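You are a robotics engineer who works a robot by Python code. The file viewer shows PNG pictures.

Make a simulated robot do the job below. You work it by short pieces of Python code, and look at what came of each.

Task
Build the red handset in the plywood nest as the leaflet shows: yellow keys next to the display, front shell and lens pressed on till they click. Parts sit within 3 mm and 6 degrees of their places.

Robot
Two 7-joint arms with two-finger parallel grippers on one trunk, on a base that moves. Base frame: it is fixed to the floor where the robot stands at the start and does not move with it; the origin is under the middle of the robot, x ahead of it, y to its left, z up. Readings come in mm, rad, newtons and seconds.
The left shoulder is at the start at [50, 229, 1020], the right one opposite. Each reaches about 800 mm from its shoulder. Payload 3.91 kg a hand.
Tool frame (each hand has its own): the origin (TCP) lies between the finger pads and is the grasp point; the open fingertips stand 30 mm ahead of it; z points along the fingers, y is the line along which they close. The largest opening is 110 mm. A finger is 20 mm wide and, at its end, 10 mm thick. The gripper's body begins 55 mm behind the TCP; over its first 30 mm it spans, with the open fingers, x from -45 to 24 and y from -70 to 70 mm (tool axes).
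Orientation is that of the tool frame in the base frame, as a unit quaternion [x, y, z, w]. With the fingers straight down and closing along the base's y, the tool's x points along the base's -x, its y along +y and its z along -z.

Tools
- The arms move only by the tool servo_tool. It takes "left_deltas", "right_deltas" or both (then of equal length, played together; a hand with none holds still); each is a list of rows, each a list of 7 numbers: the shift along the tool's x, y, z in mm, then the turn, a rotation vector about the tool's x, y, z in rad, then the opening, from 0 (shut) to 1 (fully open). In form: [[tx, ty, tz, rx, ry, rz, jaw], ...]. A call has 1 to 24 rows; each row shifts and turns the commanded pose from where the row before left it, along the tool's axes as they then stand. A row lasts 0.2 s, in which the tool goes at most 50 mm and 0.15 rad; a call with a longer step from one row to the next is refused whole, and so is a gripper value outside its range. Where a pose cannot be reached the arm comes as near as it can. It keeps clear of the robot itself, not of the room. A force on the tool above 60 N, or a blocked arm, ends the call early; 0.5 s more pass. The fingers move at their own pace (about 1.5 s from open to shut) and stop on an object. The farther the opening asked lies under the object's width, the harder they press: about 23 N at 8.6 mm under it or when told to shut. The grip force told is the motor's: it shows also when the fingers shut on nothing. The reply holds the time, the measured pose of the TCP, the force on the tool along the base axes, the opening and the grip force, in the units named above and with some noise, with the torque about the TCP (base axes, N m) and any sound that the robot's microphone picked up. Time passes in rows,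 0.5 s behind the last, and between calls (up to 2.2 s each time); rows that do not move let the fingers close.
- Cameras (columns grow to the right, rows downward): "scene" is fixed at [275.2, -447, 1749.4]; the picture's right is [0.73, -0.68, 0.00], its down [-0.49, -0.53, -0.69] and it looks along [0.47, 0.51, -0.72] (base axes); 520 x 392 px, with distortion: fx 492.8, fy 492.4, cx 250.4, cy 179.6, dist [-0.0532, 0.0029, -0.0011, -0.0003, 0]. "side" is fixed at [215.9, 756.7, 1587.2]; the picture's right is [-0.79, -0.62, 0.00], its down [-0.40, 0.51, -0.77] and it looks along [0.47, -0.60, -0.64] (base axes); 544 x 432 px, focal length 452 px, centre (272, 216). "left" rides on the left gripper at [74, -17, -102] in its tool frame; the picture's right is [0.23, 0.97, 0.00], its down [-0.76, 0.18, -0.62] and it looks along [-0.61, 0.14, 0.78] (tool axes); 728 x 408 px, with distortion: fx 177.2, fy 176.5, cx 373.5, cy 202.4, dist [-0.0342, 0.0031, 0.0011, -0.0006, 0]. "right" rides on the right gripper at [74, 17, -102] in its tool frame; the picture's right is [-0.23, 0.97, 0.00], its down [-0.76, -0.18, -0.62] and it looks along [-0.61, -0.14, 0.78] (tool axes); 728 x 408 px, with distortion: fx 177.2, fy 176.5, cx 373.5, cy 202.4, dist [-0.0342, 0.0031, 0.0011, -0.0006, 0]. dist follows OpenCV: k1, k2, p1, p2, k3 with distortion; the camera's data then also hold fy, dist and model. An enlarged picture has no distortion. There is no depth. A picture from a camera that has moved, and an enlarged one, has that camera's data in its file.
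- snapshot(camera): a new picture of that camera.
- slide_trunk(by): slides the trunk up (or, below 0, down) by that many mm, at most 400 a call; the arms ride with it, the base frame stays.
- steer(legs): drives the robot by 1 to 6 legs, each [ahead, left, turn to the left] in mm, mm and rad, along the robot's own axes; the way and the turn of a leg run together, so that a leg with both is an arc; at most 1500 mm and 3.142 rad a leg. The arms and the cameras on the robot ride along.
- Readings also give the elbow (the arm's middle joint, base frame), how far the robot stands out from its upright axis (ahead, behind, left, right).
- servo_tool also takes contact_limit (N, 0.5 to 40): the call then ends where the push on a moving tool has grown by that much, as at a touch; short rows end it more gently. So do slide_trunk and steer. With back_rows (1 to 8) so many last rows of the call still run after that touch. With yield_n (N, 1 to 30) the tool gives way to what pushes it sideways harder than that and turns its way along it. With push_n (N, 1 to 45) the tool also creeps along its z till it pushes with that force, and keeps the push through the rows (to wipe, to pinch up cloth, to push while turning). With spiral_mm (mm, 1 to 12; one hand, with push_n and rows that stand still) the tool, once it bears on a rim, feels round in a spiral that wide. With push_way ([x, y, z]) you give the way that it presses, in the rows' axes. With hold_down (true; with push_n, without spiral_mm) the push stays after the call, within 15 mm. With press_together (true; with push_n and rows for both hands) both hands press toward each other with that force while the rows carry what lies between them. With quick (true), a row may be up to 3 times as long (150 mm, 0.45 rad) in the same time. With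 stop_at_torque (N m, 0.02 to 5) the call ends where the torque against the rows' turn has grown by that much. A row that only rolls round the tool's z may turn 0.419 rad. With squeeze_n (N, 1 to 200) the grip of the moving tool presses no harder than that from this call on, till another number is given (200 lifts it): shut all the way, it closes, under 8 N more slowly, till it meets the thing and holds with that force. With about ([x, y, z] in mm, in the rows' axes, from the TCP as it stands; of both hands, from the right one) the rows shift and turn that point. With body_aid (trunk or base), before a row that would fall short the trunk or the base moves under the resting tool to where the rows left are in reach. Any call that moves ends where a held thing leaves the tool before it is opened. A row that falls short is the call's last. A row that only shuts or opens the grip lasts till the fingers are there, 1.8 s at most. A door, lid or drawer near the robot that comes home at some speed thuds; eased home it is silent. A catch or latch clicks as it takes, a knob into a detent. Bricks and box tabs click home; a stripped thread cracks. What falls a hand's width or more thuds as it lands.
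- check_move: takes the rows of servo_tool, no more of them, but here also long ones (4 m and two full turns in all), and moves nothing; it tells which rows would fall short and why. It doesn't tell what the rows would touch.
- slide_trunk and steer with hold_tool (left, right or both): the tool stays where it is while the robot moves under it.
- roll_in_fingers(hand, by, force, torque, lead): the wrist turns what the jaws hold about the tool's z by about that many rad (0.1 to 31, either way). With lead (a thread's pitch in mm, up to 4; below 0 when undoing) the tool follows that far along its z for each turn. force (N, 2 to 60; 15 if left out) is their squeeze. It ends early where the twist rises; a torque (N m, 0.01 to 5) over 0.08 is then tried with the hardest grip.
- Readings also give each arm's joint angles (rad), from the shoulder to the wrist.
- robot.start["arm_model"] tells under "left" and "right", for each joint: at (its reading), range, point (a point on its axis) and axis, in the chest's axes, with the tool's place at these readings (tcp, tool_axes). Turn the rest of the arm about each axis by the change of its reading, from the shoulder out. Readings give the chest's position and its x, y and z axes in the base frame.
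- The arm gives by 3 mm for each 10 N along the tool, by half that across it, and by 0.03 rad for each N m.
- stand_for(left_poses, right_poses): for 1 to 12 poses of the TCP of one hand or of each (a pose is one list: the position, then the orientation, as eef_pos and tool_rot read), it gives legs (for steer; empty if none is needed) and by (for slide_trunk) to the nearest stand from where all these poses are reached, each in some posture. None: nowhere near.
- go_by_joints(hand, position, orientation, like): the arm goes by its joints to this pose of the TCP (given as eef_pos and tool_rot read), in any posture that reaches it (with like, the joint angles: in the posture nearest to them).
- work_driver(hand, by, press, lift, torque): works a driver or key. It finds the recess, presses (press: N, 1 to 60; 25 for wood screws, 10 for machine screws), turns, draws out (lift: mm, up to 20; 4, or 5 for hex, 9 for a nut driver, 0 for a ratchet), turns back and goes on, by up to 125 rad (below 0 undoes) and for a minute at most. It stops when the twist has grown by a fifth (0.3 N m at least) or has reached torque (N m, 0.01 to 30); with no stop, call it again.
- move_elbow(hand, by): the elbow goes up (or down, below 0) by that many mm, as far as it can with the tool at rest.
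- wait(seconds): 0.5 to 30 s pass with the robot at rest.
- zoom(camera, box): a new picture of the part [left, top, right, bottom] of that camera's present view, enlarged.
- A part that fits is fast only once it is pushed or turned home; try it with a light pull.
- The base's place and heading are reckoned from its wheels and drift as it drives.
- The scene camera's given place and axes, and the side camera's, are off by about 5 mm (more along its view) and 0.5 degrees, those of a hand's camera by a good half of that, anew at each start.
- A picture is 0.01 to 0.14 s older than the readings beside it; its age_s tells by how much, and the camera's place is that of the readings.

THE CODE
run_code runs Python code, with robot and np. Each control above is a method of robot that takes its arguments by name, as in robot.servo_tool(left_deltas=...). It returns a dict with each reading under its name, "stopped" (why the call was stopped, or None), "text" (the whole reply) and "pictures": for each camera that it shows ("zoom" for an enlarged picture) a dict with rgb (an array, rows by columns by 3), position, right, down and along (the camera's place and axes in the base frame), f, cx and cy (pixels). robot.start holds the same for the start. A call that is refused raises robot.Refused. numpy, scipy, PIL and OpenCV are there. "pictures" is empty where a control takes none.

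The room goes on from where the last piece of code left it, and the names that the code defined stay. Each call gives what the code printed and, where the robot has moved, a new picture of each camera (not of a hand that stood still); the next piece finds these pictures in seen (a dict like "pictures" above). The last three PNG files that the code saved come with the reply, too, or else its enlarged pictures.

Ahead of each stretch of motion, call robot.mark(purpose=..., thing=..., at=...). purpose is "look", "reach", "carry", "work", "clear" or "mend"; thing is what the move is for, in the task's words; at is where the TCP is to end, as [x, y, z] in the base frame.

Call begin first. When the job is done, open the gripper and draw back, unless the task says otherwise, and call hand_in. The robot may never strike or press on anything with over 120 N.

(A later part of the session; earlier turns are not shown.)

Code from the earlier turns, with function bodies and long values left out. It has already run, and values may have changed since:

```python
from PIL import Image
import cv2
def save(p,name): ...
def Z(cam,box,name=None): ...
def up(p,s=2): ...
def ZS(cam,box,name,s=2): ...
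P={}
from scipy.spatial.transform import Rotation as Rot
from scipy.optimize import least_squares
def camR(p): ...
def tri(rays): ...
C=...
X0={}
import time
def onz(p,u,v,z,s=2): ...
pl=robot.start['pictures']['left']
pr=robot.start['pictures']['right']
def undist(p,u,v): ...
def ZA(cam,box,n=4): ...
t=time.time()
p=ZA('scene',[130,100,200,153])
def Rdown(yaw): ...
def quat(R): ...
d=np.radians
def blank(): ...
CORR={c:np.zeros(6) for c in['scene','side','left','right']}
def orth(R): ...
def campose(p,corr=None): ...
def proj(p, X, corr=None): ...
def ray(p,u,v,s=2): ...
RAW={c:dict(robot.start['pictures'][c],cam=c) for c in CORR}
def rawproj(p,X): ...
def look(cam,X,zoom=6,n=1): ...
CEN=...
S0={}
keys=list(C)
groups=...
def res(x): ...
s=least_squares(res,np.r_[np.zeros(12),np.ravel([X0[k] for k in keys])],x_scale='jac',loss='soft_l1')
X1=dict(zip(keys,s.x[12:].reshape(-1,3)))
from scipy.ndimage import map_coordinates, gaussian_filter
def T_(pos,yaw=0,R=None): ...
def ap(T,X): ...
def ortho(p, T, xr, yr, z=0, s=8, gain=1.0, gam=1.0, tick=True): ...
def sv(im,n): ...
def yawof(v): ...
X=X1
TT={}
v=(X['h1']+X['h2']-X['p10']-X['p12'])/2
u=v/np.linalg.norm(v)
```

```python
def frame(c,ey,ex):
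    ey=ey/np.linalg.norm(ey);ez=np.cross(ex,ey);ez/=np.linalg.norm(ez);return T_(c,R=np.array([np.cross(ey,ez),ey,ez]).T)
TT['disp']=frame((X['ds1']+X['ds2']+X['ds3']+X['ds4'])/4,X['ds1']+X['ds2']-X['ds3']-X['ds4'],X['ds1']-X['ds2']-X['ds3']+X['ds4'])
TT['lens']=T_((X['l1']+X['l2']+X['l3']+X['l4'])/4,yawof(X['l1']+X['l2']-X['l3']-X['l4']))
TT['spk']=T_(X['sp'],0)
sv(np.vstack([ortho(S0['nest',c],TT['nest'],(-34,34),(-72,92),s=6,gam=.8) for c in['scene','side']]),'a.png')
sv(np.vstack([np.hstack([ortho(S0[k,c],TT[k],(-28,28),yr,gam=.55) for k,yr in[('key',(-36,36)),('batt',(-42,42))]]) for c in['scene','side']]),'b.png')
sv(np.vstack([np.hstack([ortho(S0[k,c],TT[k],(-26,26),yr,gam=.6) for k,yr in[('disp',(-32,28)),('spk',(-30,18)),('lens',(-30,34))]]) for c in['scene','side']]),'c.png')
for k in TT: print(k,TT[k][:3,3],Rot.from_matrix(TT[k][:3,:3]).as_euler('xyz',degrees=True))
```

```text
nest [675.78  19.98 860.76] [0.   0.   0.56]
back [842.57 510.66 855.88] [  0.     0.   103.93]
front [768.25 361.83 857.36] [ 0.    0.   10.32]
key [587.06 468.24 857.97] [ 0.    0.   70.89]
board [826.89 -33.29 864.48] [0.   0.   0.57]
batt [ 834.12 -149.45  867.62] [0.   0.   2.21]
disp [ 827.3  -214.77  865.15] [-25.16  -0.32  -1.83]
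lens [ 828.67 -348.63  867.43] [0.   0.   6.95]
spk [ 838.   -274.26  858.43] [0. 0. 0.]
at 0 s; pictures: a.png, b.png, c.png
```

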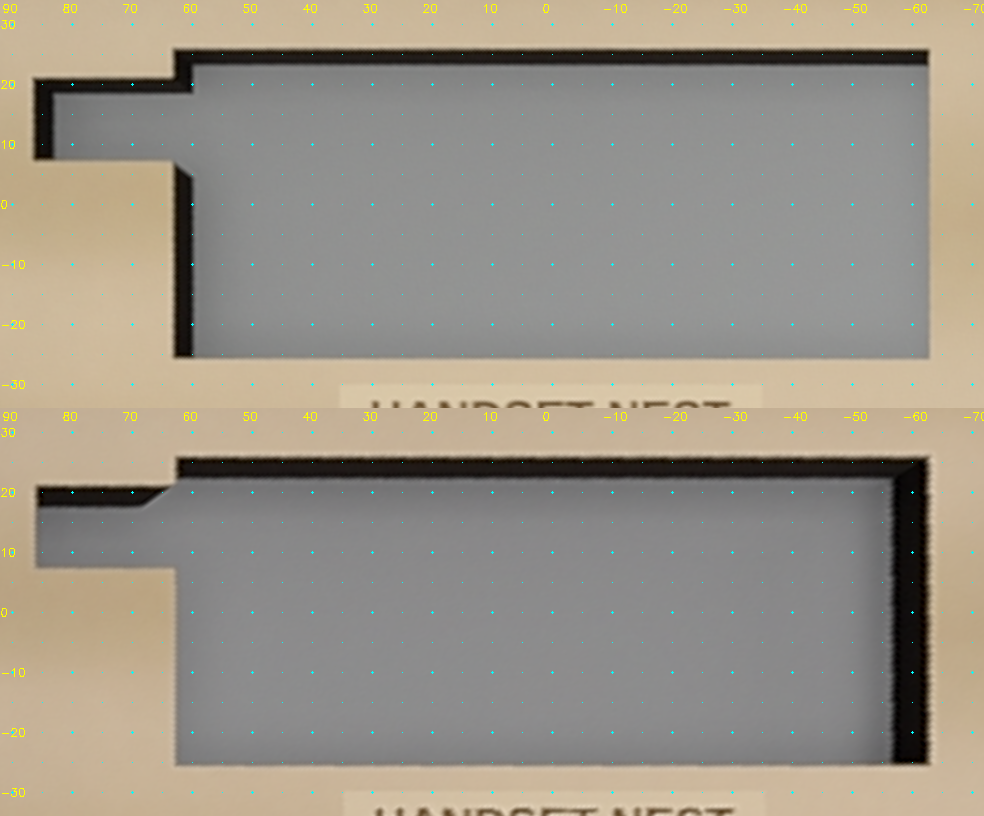

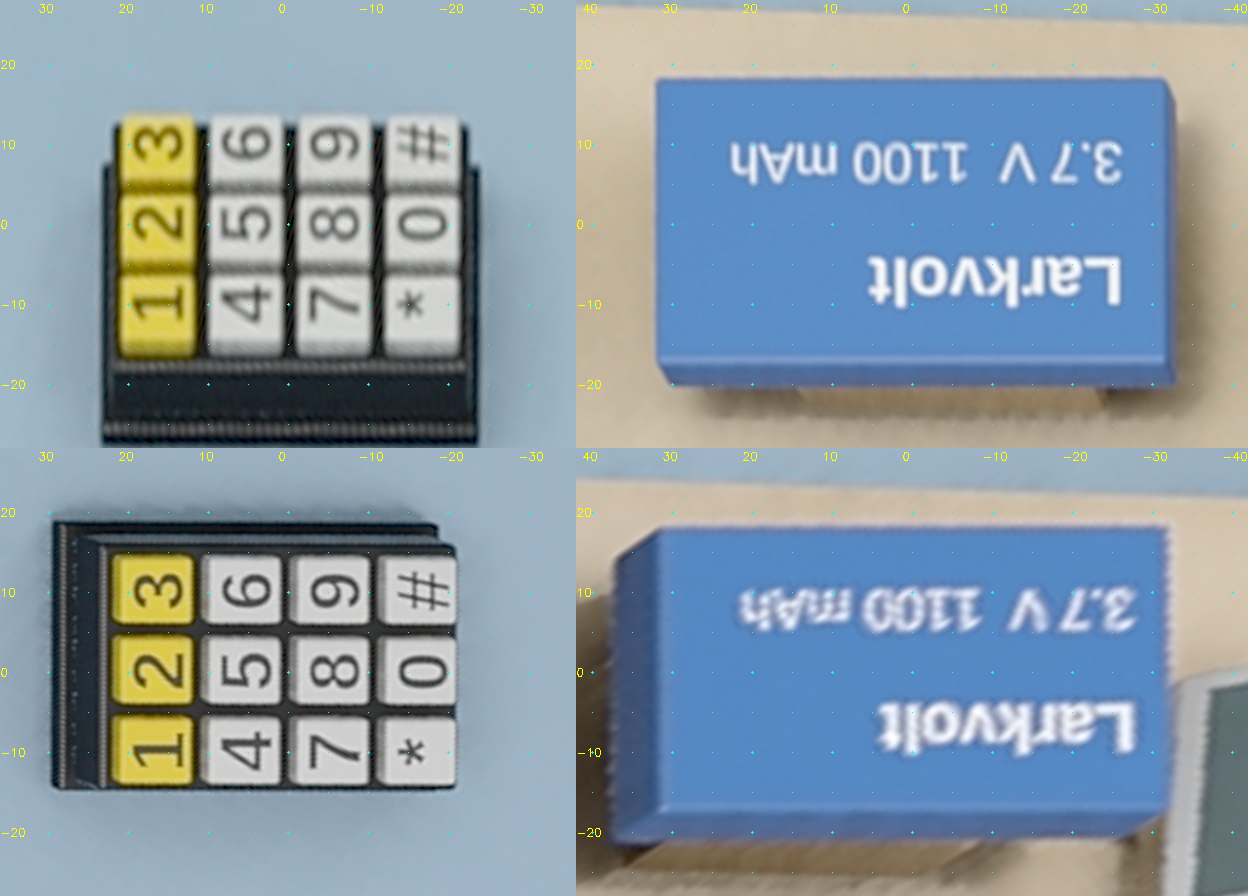

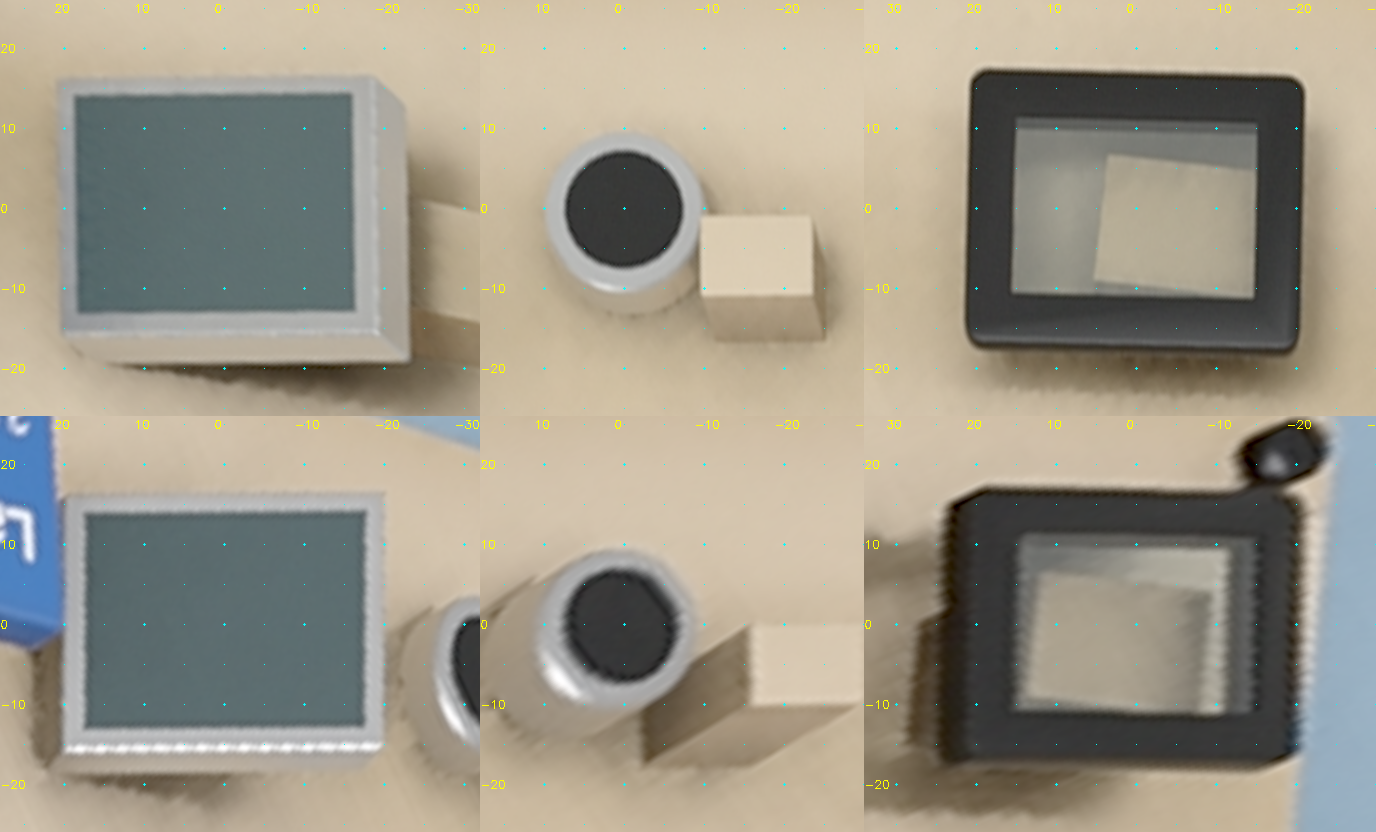

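```python
AM=robot.start['arm_model']
def fk(h,q,full=False):
    m=AM[h];T=np.eye(4);pts=[]
    for i in range(7):
        a=np.array(m['axis'][i]);a=a/np.linalg.norm(a);p=np.array(m['point'][i]);R=Rot.from_rotvec(a*(q[i]-m['at'][i])).as_matrix()
        pts.append(ap(T,p));T=T@T_(p-R@p,R=R)
    Tt=T@T_(m['tcp'],R=orth(np.array(m['tool_axes']).T))
    return (Tt,np.array(pts)) if full else Tt
def ik(h,T,q0,chest):
    m=AM[h];lo,hi=np.array(m['range']).T
    def r(q):
        F=fk(h,q);return np.r_[F[:3,3]+chest-T[:3,3],300*Rot.from_matrix(F[:3,:3].T@T[:3,:3]).as_rotvec(),0.5*(q-q0)]
    s=least_squares(r,np.clip(q0,lo+1e-3,hi-1e-3),bounds=(lo,hi));return s.x,np.linalg.norm(s.fun[:6])
def TD(pos,yaw): return T_(pos,R=Rdown(np.radians(yaw)))
for chest in([300,70,1020],[330,70,1020]):
  chest=np.array(chest);print(chest)
  for h,seq in[('left',[([380+chest[0],242,1145],180),([760,380,1060],270),([843,510,882],374),([676,20,892],270),([587,468,882],341),([768,362,882],280)]),('right',[([388+chest[0],-86,1190],180),([834,-150,895],90),([676,0,895],90),([676,53,895],90),([827,-33,890],90),([828,-349,895],96)])]:
    q=np.array(AM[h]['at'])
    for pos,yw in seq:
        q,e=ik(h,TD(pos,yw),q,chest);print(h,pos,yw,q,round(e,1),fk(h,q,True)[1][3]+chest)
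```

```text
[ 300   70 1020]
left [np.int64(680), 242, 1145] 180 [ 2.32  0.65 -1.55  1.57 -0.93  2.01 -2.06] 0.0 [ 539.76  469.51 1197.36]
left [760, 380, 1060] 270 [ 2.28  0.88 -1.86  1.48 -1.15  1.87 -0.97] 0.0 [ 515.38  525.64 1153.51]
left [843, 510, 882] 374 [ 1.97  0.9  -2.11  1.12 -1.26  1.49  0.38] 0.0 [ 543.7   531.5  1090.47]
left [676, 20, 892] 270 [ 1.93  0.12 -1.75  1.7  -1.23  1.4  -0.05] 0.0 [ 641.56  315.37 1126.14]
left [587, 468, 882] 341 [ 1.9   1.71 -1.68  2.26 -1.46  1.77  0.23] 0.0 [ 328.64  608.83 1010.37]
left [768, 362, 882] 280 [ 1.76  0.99 -1.66  1.73 -1.46  1.63 -0.66] 0.0 [ 532.71  548.13 1053.06]
right [np.int64(688), -86, 1190] 180 [ 2.49  0.51 -1.74  1.36 -0.82  2.01 -2.19] 0.0 [ 521.65 -294.2  1240.79]
right [834, -150, 895] 90 [ 2.09  0.58 -2.2   1.42 -1.08  1.34 -0.92] 0.0 [ 589.06 -314.34 1143.34]
right [676, 0, 895] 90 [ 2.26  0.4  -2.11  1.98 -1.04  1.15 -0.28] 0.0 [ 582.86 -262.86 1197.43]
right [676, 53, 895] 90 [ 2.22  0.24 -2.06  1.87 -1.    1.15 -0.22] 0.0 [ 598.34 -214.54 1198.15]
right [827, -33, 890] 90 [ 2.05  0.32 -2.13  1.37 -1.03  1.31 -0.72] 0.0 [ 620.93 -241.21 1147.78]
right [828, -349, 895] 96 [ 2.11  0.9  -2.27  1.25 -1.18  1.44 -1.47] 0.0 [ 531.96 -392.14 1115.01]
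[ 330   70 1020]
left [np.int64(710), 242, 1145] 180 [ 2.32  0.65 -1.55  1.57 -0.93  2.01 -2.06] 0.0 [ 569.76  469.51 1197.36]
left [760, 380, 1060] 270 [ 2.31  0.95 -1.85  1.61 -1.13  1.89 -0.9 ] 0.0 [ 527.39  540.75 1147.96]
left [843, 510, 882] 374 [ 2.02  1.01 -2.11  1.29 -1.3   1.5   0.45] 0.0 [ 545.86  552.51 1089.02]
left [676, 20, 892] 270 [ 1.94  0.12 -1.73  1.8  -1.23  1.39  0.04] 0.0 [ 670.34  316.85 1129.21]
left [587, 468, 882] 341 [ 1.88  1.81 -1.63  2.35 -1.45  1.8   0.22] 0.0 [ 328.59  604.92 1002.31]
left [768, 362, 882] 280 [ 1.75  1.07 -1.63  1.86 -1.46  1.64 -0.6 ] 0.0 [ 544.2   561.27 1048.19]
right [np.int64(718), -86, 1190] 180 [ 2.49  0.51 -1.74  1.36 -0.82  2.01 -2.19] 0.0 [ 551.65 -294.2  1240.79]
right [834, -150, 895] 90 [ 2.14  0.64 -2.21  1.58 -1.11  1.33 -0.84] 0.0 [ 603.4  -332.01 1149.04]
right [676, 0, 895] 90 [ 2.29  0.41 -2.09  2.08 -1.05  1.13 -0.19] 0.0 [ 605.87 -267.18 1203.77]
right [676, 53, 895] 90 [ 2.25  0.25 -2.04  1.97 -1.01  1.12 -0.14] 0.0 [ 622.16 -217.09 1205.67]
right [827, -33, 890] 90 [ 2.09  0.37 -2.13  1.53 -1.05  1.28 -0.63] 0.0 [ 641.05 -256.24 1157.42]
right [828, -349, 895] 96 [ 2.19  1.   -2.3   1.41 -1.22  1.45 -1.4 ] 0.0 [ 535.25 -410.92 1114.46]
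at 0 s; pictures: none, as the robot has not moved
```

```python
robot.mark(purpose='reach',thing='back shell',at=[680,242,1145])
r=robot.steer(legs=[[300,70,0]])
print(r['text'])
```

```text
time_s: 2.3
left_eef_pos: [677.7, 243.5, 1144.6]
left_tool_rot: [-0.001, 1.0, 0.0, 0.001]
left_ft_force: [-0.7, 1.0, 0.3]
left_torque: [0.01, -0.03, 0.0]
left_grip_width: 110.4
left_finger_force: 0.1
left_joint angles: [2.316, 0.646, -1.545, 1.574, -0.929, 2.011, -2.058]
left_elbow: [535.1, 468.1, 1196.8]
right_eef_pos: [685.1, -83.7, 1189.0]
right_tool_rot: [-0.001, 1.0, 0.0, 0.0]
right_ft_force: [0.8, -0.5, -0.3]
right_torque: [0.01, 0.03, 0.01]
right_grip_width: 110.2
right_finger_force: 0.0
right_joint angles: [2.484, 0.52, -1.723, 1.374, -0.824, 2.011, -2.176]
right_elbow: [523.8, -293.1, 1240.3]
trunk travel left (down, up): [-240.0, 263.0]
robot x, y, heading: [299.6, 68.6, 0.007]
stands out: [434.0, 295.0, 463.0, 433.0]
chest position: [298.4, 69.4, 1020.5]
chest axes: [[1.0, 0.0032, -0.0003], [-0.0032, 1.0, 0.0], [0.0003, 0.0, 1.0]]
at 2 s; pictures: scene, right, left, side
```

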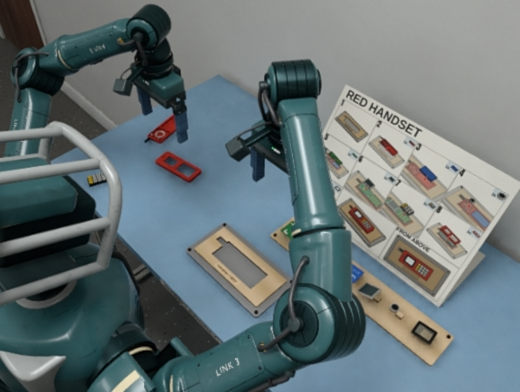

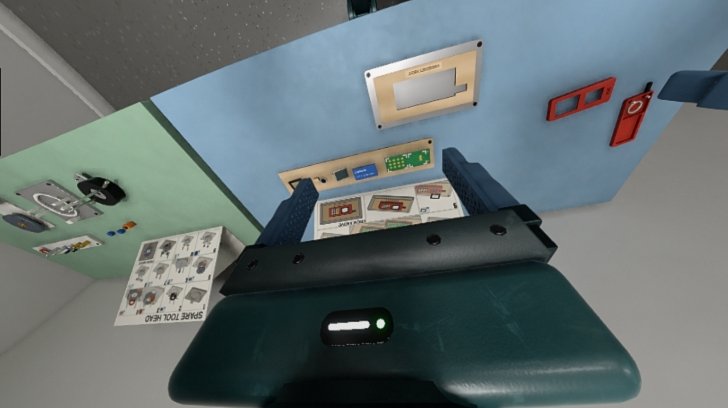

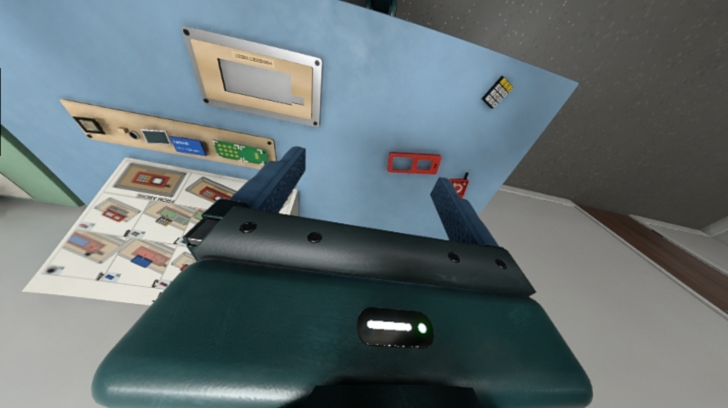

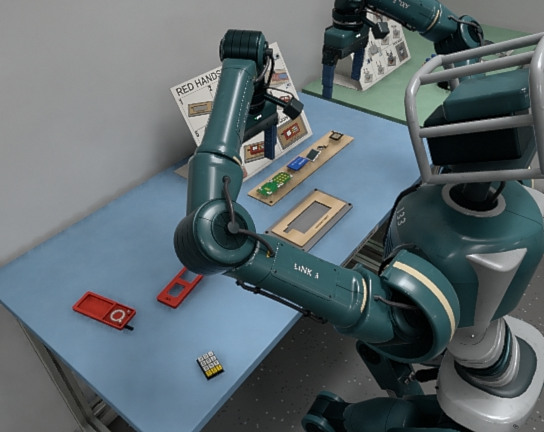

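```python
D=dict(nw=25.7,nl=62.7,nd=5,nax0=7.4,nax1=21,nay=86.2,
 bw=24.8,bl=61.9,bh=9.7,biw=21.9,by1=58.7,by2=13.4,bbw=18.8,by3=10.4,by4=-55.1,bd=7,ry=33.4,rz=3.3,ri=10.5,ro=13.7,px=13.1,py=53,pr=1.8,
 fw=24.8,fl=61.9,fh=11.3,fw1=12.9,fy1=42.1,fy2=8.2,fw2=16.6,fy3=-4.5,fy4=-51.8,ft=3.3,
 cw=21,cy1=57.3,cy2=-57.5,hx=13.1,hr=2.4,gx=10.1,gy=-12.7,gp=11.05,gr=3.15,gry0=30.7,gry1=36.1,grx=7.4,kz=2.3,dx=16.7,dy1=45.4,dy2=3.9,ex=17.5,ey1=-4.2,ey2=-53.1,kt=2.6,
 aw=17.9,al=31.9,ah=5.4,
 sw=13.5,sl=17.5,dw=15.9,dl=20,dh=4.8,
 kr=7.3,kR=9.6,kh=6,
 lw=11,ll=15.1,lW=17,lL=20.9,lh=2.3,
 qx=10.1,qy=11.05,qw=4.1,ql=4.6,qW=16.7,qL=23.6,qh=11.8,qb=1.5)
def seg(a,b,face=None,step=2.5):
    return ('s',np.array(a,float),np.array(b,float),face)
def rect(x0,x1,y0,y1,z,m=1.2,face=0,n=(8,14),skip=()):
    # face=+1: only sides whose outward normal faces the camera; -1: only those facing away
    o=[]
    for i,(a,b,nr,k) in enumerate([((x1,y0+m),(x1,y1-m),(1,0),n[1]),((x0,y0+m),(x0,y1-m),(-1,0),n[1]),((x0+m,y1),(x1-m,y1),(0,1),n[0]),((x0+m,y0),(x1-m,y0),(0,-1),n[0])]):
        if i not in skip:o.append(line(a+(z,),b+(z,),k,np.array(nr+(0,))*face))
    return o
def line(a,b,k,f=(0,0,0)):
    a=np.array(a,float);b=np.array(b,float);t=(np.arange(k)[:,None]+.5)/k
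    return np.hstack([a+(b-a)*t,np.tile((b-a)/np.linalg.norm(b-a),(k,1)),np.tile(f,(k,1))])
def circ(x,y,z,r,k=16,face=0):
    a=np.arange(k)*2*np.pi/k;c,s_=np.cos(a),np.sin(a);o=np.zeros(k)
    return [np.array([x+r*c,y+r*s_,o+z,-s_,c,o,c*face,s_*face,o]).T]
def cyl(x,y,z0,z1,r,cam,k=4):
    v=np.array([x,y])-cam[:2];v/=np.linalg.norm(v);n=np.array([-v[1],v[0]])
    return [line((x+s_*r*n[0],y+s_*r*n[1],z0),(x+s_*r*n[0],y+s_*r*n[1],z1),k) for s_ in(1,-1)]
class A_:
    def __init__(s,d): s.__dict__=d
def model(name,Dd,cam):
    d=A_(Dd);o=[]
    if name=='nest':
        o+=rect(-d.nw,d.nw,-d.nl,d.nl,0,n=(12,24),skip=(2,))+[line((-d.nw+1,d.nl,0),(d.nax0-1,d.nl,0),9)]+rect(d.nax0,d.nax1,d.nl+6,d.nay,0,n=(4,5),skip=(3,))
        o+=rect(-d.nw,d.nw,-d.nl,d.nl,-d.nd,m=7,face=-1,skip=(2,))
    if name=='back':
        o+=rect(-d.bw,d.bw,-d.bl,d.bl,-.3,m=6,face=-1)+rect(-d.bw,d.bw,-d.bl,d.bl,-d.bh,m=6,face=1,skip=(2,),n=(4,8))
    if name in('back','backin'):
        o+=rect(-d.biw,d.biw,d.by2,d.by1,0,face=-1,n=(10,10))+rect(-d.bbw,d.bbw,d.by4,d.by3,0,face=-1,n=(10,14))
        o+=circ(0,d.ry,-d.rz,d.ro,28,-1)+circ(0,d.ry,-d.rz,d.ri,28,1)+circ(0,d.ry,-d.bd,d.ri,16,-1)
        o+=cyl(d.px,d.py,1,4.5,d.pr,cam)+cyl(-d.px,d.py,1,4.5,d.pr,cam)
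    if name=='backin': o+=rect(-d.bw,d.bw,-d.bl,d.bl,-.3,m=6,face=-1)
    if name=='front':
        o+=rect(-d.fw,d.fw,-d.fl,d.fl,-.3,m=6,face=-1)+rect(-d.fw,d.fw,-d.fl,d.fl,-d.fh,m=6,face=1,n=(4,8))
        o+=rect(-d.fw1,d.fw1,d.fy2,d.fy1,0,n=(8,10))+rect(-d.fw2,d.fw2,d.fy4,d.fy3,0,n=(10,12))
    if name=='board':
        o+=rect(-d.cw,d.cw,d.cy2,d.cy1,0,m=12,face=-1,n=(5,12))+circ(d.hx,52.5,0,d.hr,10)+circ(-d.hx,52.5,0,d.hr,10)
        for i in(-1,0,1):
            for j in range(4): o+=circ(i*d.gx,d.gy-j*d.gp,0,d.gr,8)
        o+=rect(-d.grx,d.grx,d.gry0,d.gry1,0,m=.8,n=(8,4))
    if name in('board','brk'):
        for w,y1,y2 in[(d.dx,d.dy1,d.dy2),(d.ex,d.ey1,d.ey2)]:
            for sx in(1,-1):
                for y,sy in[(y1,1),(y2,-1)]:
                    o+=[line((sx*w,y-sy*2.5,d.kz),(sx*w,y-sy*6,d.kz),2,(sx,0,0)),line((sx*(w-2.5),y,d.kz),(sx*(w-6),y,d.kz),2,(0,sy,0)),
                        line((sx*(w+d.kt),y,d.kz),(sx*(w+d.kt),y-sy*6,d.kz),2,(-sx,0,0)),line((sx*w,y+sy*d.kt,d.kz),(sx*(w-6),y+sy*d.kt,d.kz),2,(0,-sy,0))]
    if name=='batt': o+=rect(-d.aw,d.aw,-d.al,d.al,-.2,m=2,face=-1,n=(10,16))+rect(-d.aw,d.aw,-d.al,d.al,-d.ah,m=2,face=1,n=(10,16))
    if name=='disp': o+=rect(-d.sw,d.sw,-d.sl,d.sl,0,n=(12,14))+rect(-d.dw,d.dw,-d.dl,d.dl,-.2,m=2,face=-1,n=(6,6))+rect(-d.dw,d.dw,-d.dl,d.dl,-d.dh,m=2,face=1,n=(6,6))
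    if name=='spk': o+=circ(0,0,0,d.kr,32)+circ(0,0,-.5,d.kR,24,-1)+circ(0,0,-d.kh,d.kR,16,1)
    if name=='lens': o+=rect(-d.lw,d.lw,-d.ll,d.ll,0,n=(8,10))+rect(-d.lW,d.lW,-d.lL,d.lL,-.2,m=3,face=-1,n=(10,12))+rect(-d.lW,d.lW,-d.lL,d.lL,-d.lh,m=3,face=1,n=(10,12))
    if name=='key':
        for i in(-1,0,1):
            for j in(-1.5,-.5,.5,1.5): o+=rect(i*d.qx-d.qw,i*d.qx+d.qw,j*d.qy-d.ql,j*d.qy+d.ql,0,m=1.2,face=-1,n=(2,2))
        o+=rect(-d.qW,d.qW,-d.qL,d.qL,-d.qh,m=2,face=1,n=(10,12))
    return np.vstack(o)
IM=[]   # dict(p=picture, obj=key in TT, model=name, mask=fn)
def toolT(p):
    # tool pose from a hand picture's camera data
    return T_(p['position'],R=orth(camR(p)))@np.linalg.inv(MOUNT[p['cam']])
def detect(ob,w=4,thr=6):
    p=ob['p'];T=TT[ob['obj']];o,R=campose(p);cl=ap(np.linalg.inv(T),o);ob['cl']=cl
    M=model(ob['model'],D,cl);X=M[:,:3];v=cl-X;dist=np.linalg.norm(v,axis=1);v/=dist[:,None]
    f=(M[:,6:]*v).sum(1);ok=(np.abs(M[:,6:]).sum(1)==0)|(f>ob.get('fmin',0.04))
    uv=proj(p,ap(T,X));t=proj(p,ap(T,X+M[:,3:6]*.1))-uv;t/=np.linalg.norm(t,axis=1)[:,None]+1e-12;n=np.stack([-t[:,1],t[:,0]],1)
    H,W=p['rgb'].shape[:2];ok&=(uv[:,0]>w+3)&(uv[:,0]<W-w-4)&(uv[:,1]>w+3)&(uv[:,1]<H-w-4)
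    if p.get('mask') is not None:
        ii=np.clip(np.round(uv).astype(int),0,[W-1,H-1]);ok&=~p['mask'][ii[:,1],ii[:,0]]
    if ob.get('sel'): ok&=ob['sel'](X)
    if 'sm' not in p: p['sm']=gaussian_filter(np.asarray(p['rgb'],float),(.7,.7,0))
    st=.25;ss=np.arange(-w-1,w+1+1e-6,st);prof=0
    for a in(-1.5,0,1.5):
        q=uv[:,None]+n[:,None]*ss[None,:,None]+t[:,None]*a
        prof=prof+np.stack([map_coordinates(p['sm'][...,c],[q[...,1],q[...,0]],order=1,mode='nearest') for c in range(3)],-1)/3
    g=np.linalg.norm(prof[:,8:]-prof[:,:-8],axis=2)/2;sg=ss[4:-4]
    g=gaussian_filter(g,(0,1.5),mode='nearest')
    pk=np.zeros_like(g,bool);pk[:,1:-1]=(g[:,1:-1]>=g[:,2:])&(g[:,1:-1]>g[:,:-2])
    sc=g*pk*np.exp(-.5*(sg/(.7*w))**2);j=np.clip(sc.argmax(1),1,len(sg)-2);i=np.arange(len(j))
    ok&=(g[i,j]>thr)&pk[i,j];den=g[i,j-1]-2*g[i,j]+g[i,j+1]
    off=sg[j]+st*np.clip(.5*(g[i,j-1]-g[i,j+1])/np.minimum(den,-1e-9),-1,1)
    ob['idx']=np.where(ok)[0];ob['uv']=(uv+n*off[:,None])[ok];ob['n']=n[ok];ob['mmpx']=dist.mean()/p['f']
    ob['sig']=np.hypot(.35,.09/ob['mmpx'])*ob.get('wt',1);ob['X']=X[ok]
def obres(ob,T,corr,Dd=None):
    X=ob['X'] if Dd is None else model(ob['model'],Dd,ob['cl'])[ob['idx'],:3]
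    return ((proj(ob['p'],ap(T,X),corr)-ob['uv'])*ob['n']).sum(1)/ob['sig']
def overlay(ob,s=2,crop=True,gam=.8):
    p=ob['p'];im=(255*(up(p,s)/255.)**gam).astype(np.uint8).copy();T=TT[ob['obj']]
    M=model(ob['model'],D,ap(np.linalg.inv(T),campose(p)[0]));al=(proj(p,ap(T,M[:,:3]))+.5)*s-.5
    if 'idx' in ob:
        for a,b in zip(al[ob['idx']],(ob['uv']+.5)*s-.5):
            cv2.line(im,tuple(np.round(a).astype(int).tolist()),tuple(np.round(b).astype(int).tolist()),(255,0,255),1);cv2.circle(im,tuple(np.round(a).astype(int).tolist()),1,(0,255,0),-1)
    else:
        for a in al: cv2.circle(im,tuple(np.round(a).astype(int).tolist()),1,(0,255,0),-1)
    if crop:
        l,t=np.maximum(al.min(0)-25,0).astype(int);r_,b=(al.max(0)+25).astype(int);im=im[t:b,l:r_]
    return im
def tile(ims,W=1400):
    rows=[];cur=[];w=0
    for im in ims:
        if im.size==0: continue
        if im.shape[1]>W: im=cv2.resize(im,(W,int(im.shape[0]*W/im.shape[1])),interpolation=cv2.INTER_AREA)
        if w+im.shape[1]>W: rows.append(cur);cur=[];w=0
        cur.append(im);w+=im.shape[1]
    rows.append(cur);out=[];W=max(sum(i.shape[1] for i in r_) for r_ in rows)
    for r_ in rows:
        h=max(i.shape[0] for i in r_);a=np.hstack([np.pad(i,((0,h-i.shape[0]),(0,0),(0,0))) for i in r_]);out.append(np.pad(a,((0,0),(0,W-a.shape[1]),(0,0))))
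    return np.vstack(out)
def refresh(cams=('left','right')):
    for c in cams: RAW[c]=dict(robot.snapshot(camera=c)['pictures'][c],cam=c)
refresh()
np.set_printoptions(precision=4)
for i in range(3):
    r=robot.snapshot(camera='left');print({k:v for k,v in r.items() if k!='pictures'},r['pictures']['left']['position'],r['pictures']['left']['right'])
for c in('left','right'):
    p=robot.start['pictures'][c];print(c,p['position'],camR(p).T)
np.set_printoptions(precision=2)
TT['front']=TT['front']@T_([.1,.8,0]);TT['back']=TT['back']@T_([.2,-.2,0]);TT['lens']=TT['lens']@T_([0,0,0],-1.2)
H1={}
for c,ks in[('left',['nest','front','key','board','batt','disp','lens']),('right',['nest','front','back','board','batt','disp'])]:
    for k in ks: H1[k,c]=look(c,TT[k][:3,3],5 if k in('nest','back') else 6)
sv(tile([overlay(dict(p=H1[k,c],obj=k,model=k),1) for k,c in H1]),'a.png')
```

```text
{'stopped': None, 'text': 'taken', 'taken': ''} [ 602.3  224.4 1246.7] [-0.2303  0.9732 -0.0011]
{'stopped': None, 'text': 'taken', 'taken': ''} [ 602.3  224.4 1246.7] [-0.2303  0.9732 -0.0011]
{'stopped': None, 'text': 'taken', 'taken': ''} [ 602.3  224.4 1246.7] [-0.2303  0.9732 -0.0011]
left [ 305.1  154.9 1247. ] [[-0.2266  0.974  -0.0007]
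 [ 0.7611  0.1776  0.6238]
 [ 0.6076  0.1409 -0.7816]]
right [ 312.8 -138.3 1291.4] [[ 0.2287  0.9735 -0.0004]
 [ 0.7612 -0.1786  0.6236]
 [ 0.6069 -0.143  -0.7818]]
at 2 s; pictures: a.png
```

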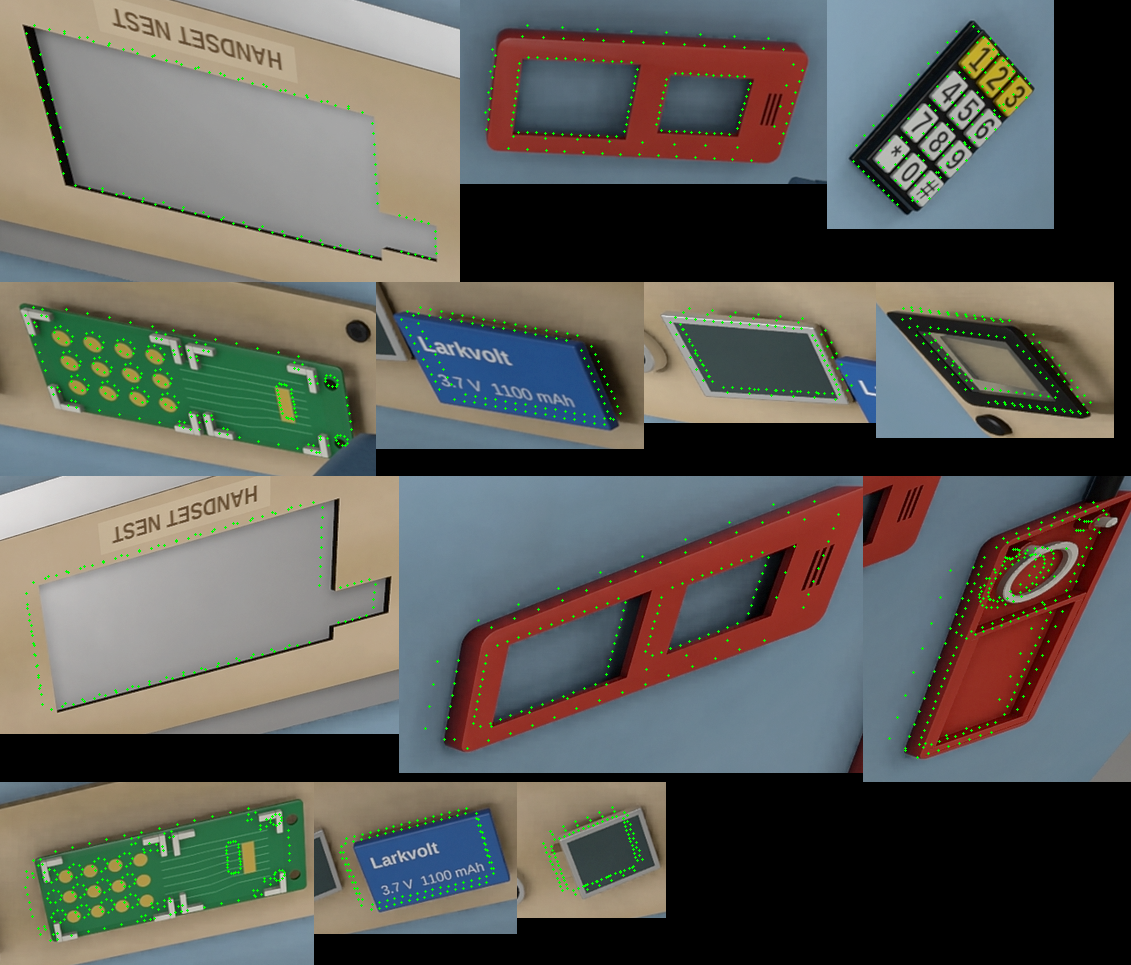

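```python
def mount(sg):
    a=np.radians(13.16)*sg;b=np.arccos(.7817);e=np.array([np.cos(a),np.sin(a),0])
    al=-e*np.sin(b)+np.array([0,0,np.cos(b)]);ri=np.array([-np.sin(a),np.cos(a),0]);return T_(76*e+[0,0,-102.3],R=np.array([ri,np.cross(al,ri),al]).T)
MOUNT={'left':mount(-1),'right':mount(1)}
def coarse(ob,Rg=25):
    p=ob['p'];T=TT[ob['obj']];cl=ap(np.linalg.inv(T),campose(p)[0]);M=model(ob['model'],D,cl);v=cl-M[:,:3];v/=np.linalg.norm(v,axis=1)[:,None]
    M=M[(np.abs(M[:,6:]).sum(1)==0)|((M[:,6:]*v).sum(1)>.04)]
    if ob.get('sel'): M=M[ob['sel'](M[:,:3])]
    uv=proj(p,ap(T,M[:,:3]));t=proj(p,ap(T,M[:,:3]+M[:,3:6]*.1))-uv;t/=np.linalg.norm(t,axis=1)[:,None];n=np.stack([-t[:,1],t[:,0]],1)
    im=gaussian_filter(np.asarray(p['rgb'],float),(1.3,1.3,0));gy,gx=np.gradient(im,axis=(0,1));H,W=im.shape[:2]
    if p.get('mask') is not None: gx[p['mask']]=0;gy[p['mask']]=0
    best=(-1,0,0);u0=np.round(uv).astype(int)
    for dx in range(-Rg,Rg+1):
        dy=np.arange(-Rg,Rg+1)[:,None];x=np.clip(u0[:,0]+dx+0*dy,0,W-1);y=np.clip(u0[:,1]+dy,0,H-1)
        sc=np.sqrt(np.linalg.norm(gx[y,x]*n[:,:1]+gy[y,x]*n[:,1:],axis=2)).sum(1);j=sc.argmax()
        if sc[j]>best[0]: best=(sc[j],dx,j-Rg)
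    return np.array(best[1:],float)
def detect_c(ob,Rg=25,w=4):
    off=coarse(ob,Rg);p=ob['p'];p['cx']+=off[0];p['cy']+=off[1]
    try: detect(ob,w)
    finally: p['cx']-=off[0];p['cy']-=off[1]
    return off
FREE6={'disp','lens'}
PRI={'scene':np.array([5,5,8,.007,.007,.007]),'side':np.array([5,5,8,.007,.007,.007]),'left':np.array([2,2,3,.004,.004,.004]),'right':np.array([2,2,3,.004,.004,.004])}
def dT(T,x):
    if len(x)==4: return T_(T[:3,3]+x[:3],R=Rot.from_rotvec([0,0,x[3]]).as_matrix()@T[:3,:3])
    return T_(T[:3,3]+x[:3],R=Rot.from_rotvec(x[3:]).as_matrix()@T[:3,:3])
EXTRA=[]  # functions (TT,CORR,D)->residuals
def bundle(obs,cams=(),dims=(),objs=None,it=4,verbose=True,extra=True):
    objs=sorted({o['obj'] for o in obs}) if objs is None else list(objs)
    ix={};n=0
    for c in cams: ix['c',c]=np.arange(n,n+6);n+=6
    for k in objs: m=6 if k in FREE6 else 4;ix['o',k]=np.arange(n,n+m);n+=m
    for k in dims: ix['d',k]=np.array([n]);n+=1
    e6=np.array([1e-3]*3+[1e-6]*3);D0=dict(D)
    for _ in range(it):
        Hs=np.zeros((n,n));g=np.zeros(n)
        for ob in obs:
            if len(ob['idx'])==0: ob['rms']=0;continue
            if dims: ob['X']=model(ob['model'],D,ob['cl'])[ob['idx'],:3]
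            T=TT[ob['obj']];r0=obres(ob,T,CORR);cols=[];J=[];c=ob['p']['cam']
            if c in cams:
                for i in range(6):
                    cc=CORR[c].copy();cc[i]+=e6[i];J.append((obres(ob,T,{c:cc})-r0)/e6[i]);cols.append(ix['c',c][i])
            if ob['obj'] in objs:
                I=ix['o',ob['obj']]
                for i in range(len(I)):
                    x=np.zeros(len(I));x[i]=e6[i];J.append((obres(ob,dT(T,x),CORR)-r0)/e6[i]);cols.append(I[i])
            for k in dims:
                if k in USES[ob['model']]:
                    J.append((obres(ob,T,CORR,dict(D,**{k:D[k]+1e-3}))-r0)/1e-3);cols.append(ix['d',k][0])
            ob['rms']=np.median(np.abs(r0))*1.48*ob['sig']*ob['mmpx']
            if not cols: continue
            J=np.array(J).T;w=1/(1+(r0/1.5)**2)*min(1,30/len(r0));Hs[np.ix_(cols,cols)]+=J.T@(J*w[:,None]);g[cols]+=J.T@(w*r0)
        if extra and cams:
          for fn in EXTRA:
            r0=fn(TT,CORR);J=np.zeros((len(r0),n))
            for (t,k),I in ix.items():
                for i in range(len(I)):
                    if t=='c': cc=CORR[k].copy();cc[i]+=e6[i];J[:,I[i]]=(fn(TT,dict(CORR,**{k:cc}))-r0)/e6[i]
                    if t=='o': x=np.zeros(len(I));x[i]=e6[i];J[:,I[i]]=(fn(dict(TT,**{k:dT(TT[k],x)}),CORR)-r0)/e6[i]
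            Hs+=J.T@J;g+=J.T@r0
        for (t,k),I in ix.items():
            if t=='c': Hs[I,I]+=1/PRI[k]**2;g[I]+=CORR[k]/PRI[k]**2
            if t=='d': Hs[I,I]+=1/.4**2;g[I]+=(D[k]-D0[k])/.4**2
            if t=='o': Hs[I,I]+=np.array([1e-3]*3+[1.]*3)[:len(I)]
        dx=-np.linalg.solve(Hs,g)
        for (t,k),I in ix.items():
            if t=='c': CORR[k]=CORR[k]+dx[I]
            if t=='o': TT[k]=dT(TT[k],dx[I])
            if t=='d': D[k]=float(D[k]+dx[I][0])
    sd=np.sqrt(np.diag(np.linalg.inv(Hs)))
    if verbose:
        for c in cams: print(c,CORR[c][:3],np.degrees(CORR[c][3:]),'sd',sd[ix['c',c]][:3],np.degrees(sd[ix['c',c]][3:]))
        for k in objs: print(k,pose(TT[k]),'sd',sd[ix['o',k]][:3],np.degrees(sd[ix['o',k]][3:]),'rms',np.array([o['rms'] for o in obs if o['obj']==k]))
def pose(T): return np.r_[T[:3,3],Rot.from_matrix(T[:3,:3]).as_euler('xyz',degrees=True)]
def uses():
    U={}
    for m in['nest','back','backin','front','board','brk','batt','disp','spk','lens','key']:
        c=np.array([100.,50,300]);b=model(m,D,c);U[m]={k for k in D if np.abs(model(m,dict(D,**{k:D[k]+.01}),c)-b).max()>1e-9}
    return U
USES=uses()
IM=[dict(p=S0[k,c],obj=k,model=k) for k in['nest','back','front','key','board','batt','disp','spk','lens'] for c in['scene','side']]
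for ob in IM: detect(ob,3)
bundle(IM,cams=['scene','side'],verbose=False)
new=[dict(p=H1[k,c],obj=k,model=k) for k,c in H1]
for ob in new: detect_c(ob,30)
IM+=new
ALLC=['scene','side','left','right']
for i in range(3):
    bundle(IM,cams=ALLC,dims=list(D) if i else (),verbose=i==2,it=3)
    for ob in IM: detect(ob,2.5)
print({k:round(v,2) for k,v in D.items()})
sv(tile([overlay(o,1) for o in new]),'a.png')
```

```text
scene [-0.17 -3.38 -1.5 ] [ 0.57 -0.19 -0.27] sd [2.01 1.62 2.11] [0.06 0.09 0.1 ]
side [-0.9   3.18  2.65] [ 0.13 -0.14  0.  ] sd [2.22 1.67 2.13] [0.05 0.1  0.09]
left [0.63 1.62 1.83] [ 0.33  0.11 -0.04] sd [1.37 1.35 1.88] [0.07 0.08 0.1 ]
right [-1.88 -1.29 -1.38] [-0.27 -0.29 -0.09] sd [1.37 1.36 1.89] [0.06 0.08 0.1 ]
back [842.04 512.72 856.14   0.     0.   103.97] sd [1.9  1.63 1.86] [0.14] rms [0.07 0.06 0.13]
batt [ 835.47 -147.17  869.      0.      0.      2.55] sd [1.73 1.52 1.84] [0.14] rms [0.1  0.1  0.04 0.11]
board [827.74 -31.   865.29   0.     0.     0.76] sd [1.67 1.48 1.84] [0.13] rms [0.12 0.11 0.11 0.08]
disp [ 828.51 -211.76  866.83  -25.62   -0.91   -1.19] sd [1.77 1.54 1.84] [0.14 0.28 0.22] rms [0.05 0.09 0.09 0.09]
front [767.94 364.6  857.71   0.     0.    10.49] sd [1.73 1.5  1.84] [0.13] rms [0.06 0.06 0.05 0.05]
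key [587.04 469.67 857.52   0.     0.    70.81] sd [1.8  1.49 1.85] [0.15] rms [0.1  0.03 0.04]
lens [ 830.37 -346.3   868.69    0.09   -0.25    5.93] sd [1.9  1.62 1.85] [0.16 0.27 0.21] rms [0.17 0.14 0.3 ]
nest [676.58  21.95 861.3    0.     0.     0.74] sd [1.62 1.38 1.82] [0.13] rms [0.04 0.11 0.08 0.07]
spk [ 839.35 -271.9   859.32    0.      0.    -22.45] sd [1.83 1.58 1.85] [43.08] rms [0.07 0.2 ]
{'nw': 25.84, 'nl': 62.96, 'nd': 5.55, 'nax0': 7.14, 'nax1': 20.99, 'nay': 86.24, 'bw': 24.79, 'bl': 62.26, 'bh': 8.93, 'biw': 21.94, 'by1': 58.7, 'by2': 13.74, 'bbw': 18.62, 'by3': 10.4, 'by4': -54.89, 'bd': 6.95, 'ry': 33.81, 'rz': 2.83, 'ri': 10.64, 'ro': 13.63, 'px': 13.05, 'py': 52.4, 'pr': 1.94, 'fw': 24.76, 'fl': 61.84, 'fh': 10.32, 'fw1': 12.99, 'fy1': 42.06, 'fy2': 8.09, 'fw2': 16.72, 'fy3': -4.39, 'fy4': -51.83, 'ft': 3.3, 'cw': 20.79, 'cy1': 57.24, 'cy2': -57.73, 'hx': 13.05, 'hr': 2.28, 'gx': 10.1, 'gy': -12.82, 'gp': 11.04, 'gr': 2.98, 'gry0': 30.63, 'gry1': 35.91, 'grx': 7.42, 'kz': 2.53, 'dx': 16.46, 'dy1': 45.35, 'dy2': 4.21, 'ex': 17.51, 'ey1': -3.84, 'ey2': -52.93, 'kt': 2.53, 'aw': 17.79, 'al': 31.91, 'ah': 5.04, 'sw': 13.47, 'sl': 17.49, 'dw': 15.78, 'dl': 19.75, 'dh': 5.43, 'kr': 7.3, 'kR': 9.81, 'kh': 5.71, 'lw': 10.93, 'll': 14.93, 'lW': 16.84, 'lL': 21.24, 'lh': 2.16, 'qx': 10.04, 'qy': 11.01, 'qw': 4.01, 'ql': 4.4, 'qW': 16.35, 'qL': 23.41, 'qh': 12.97, 'qb': 1.5}
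at 2 s; pictures: a.png
```

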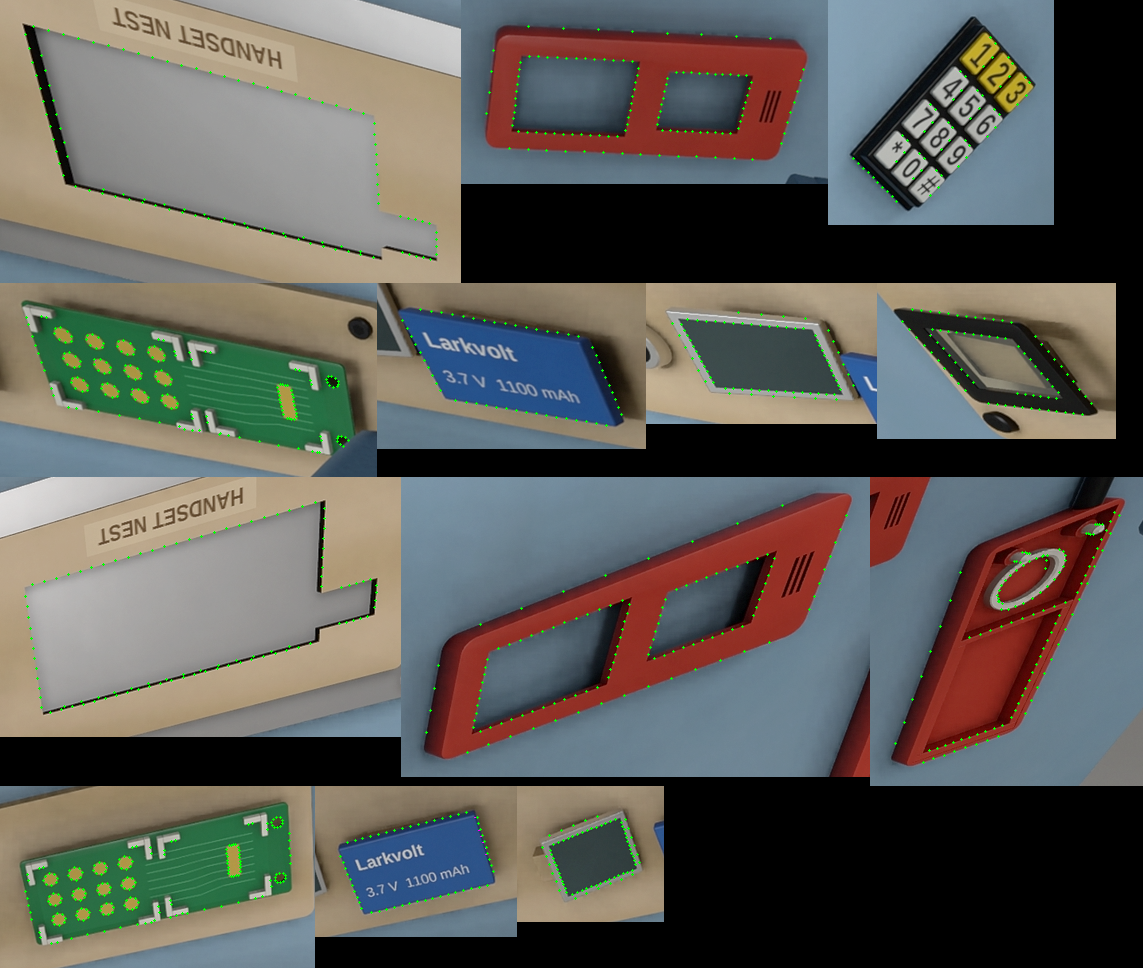

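```python
F={}
for c in('left','right'):
    T=toolT(RAW[c]);print(c,pose(T))
    for sg in(1,-1):
        F[c,c,sg]=look(c,ap(T,[0,sg*58,20]),6)
        for cc in('scene','side'): F[c,cc,sg]=look(cc,ap(T,[0,sg*58,10]),8)
def mark_pts(p,X,s=2,gam=.55,col=(0,255,0)):
    im=(255*(up(p,s)/255.)**gam).astype(np.uint8).copy()
    for a in (proj(p,X)+.5)*s-.5: cv2.circle(im,tuple(np.round(a).astype(int).tolist()),2,col,-1)
    return im
def tips(sg,w=55): return np.array([[x,sg*(w+y),30] for x in(-10,10) for y in(0,10)])
sv(tile([mark_pts(F[c,c,sg],ap(toolT(RAW[c]),tips(sg)),1) for c in('left','right') for sg in(-1,1)],1460),'a.png')
sv(tile([mark_pts(F[c,cc,sg],ap(toolT(RAW[c]),tips(sg)),1)[:,90:440] for c in('left','right') for cc in('scene','side') for sg in(-1,1)],1460),'b.png')
```

```text
left [ 676.48  241.84 1144.55 -179.96    0.12 -179.85]
right [ 686.65  -85.45 1188.47  179.99   -0.02 -179.74]
at 2 s; pictures: a.png, b.png
```

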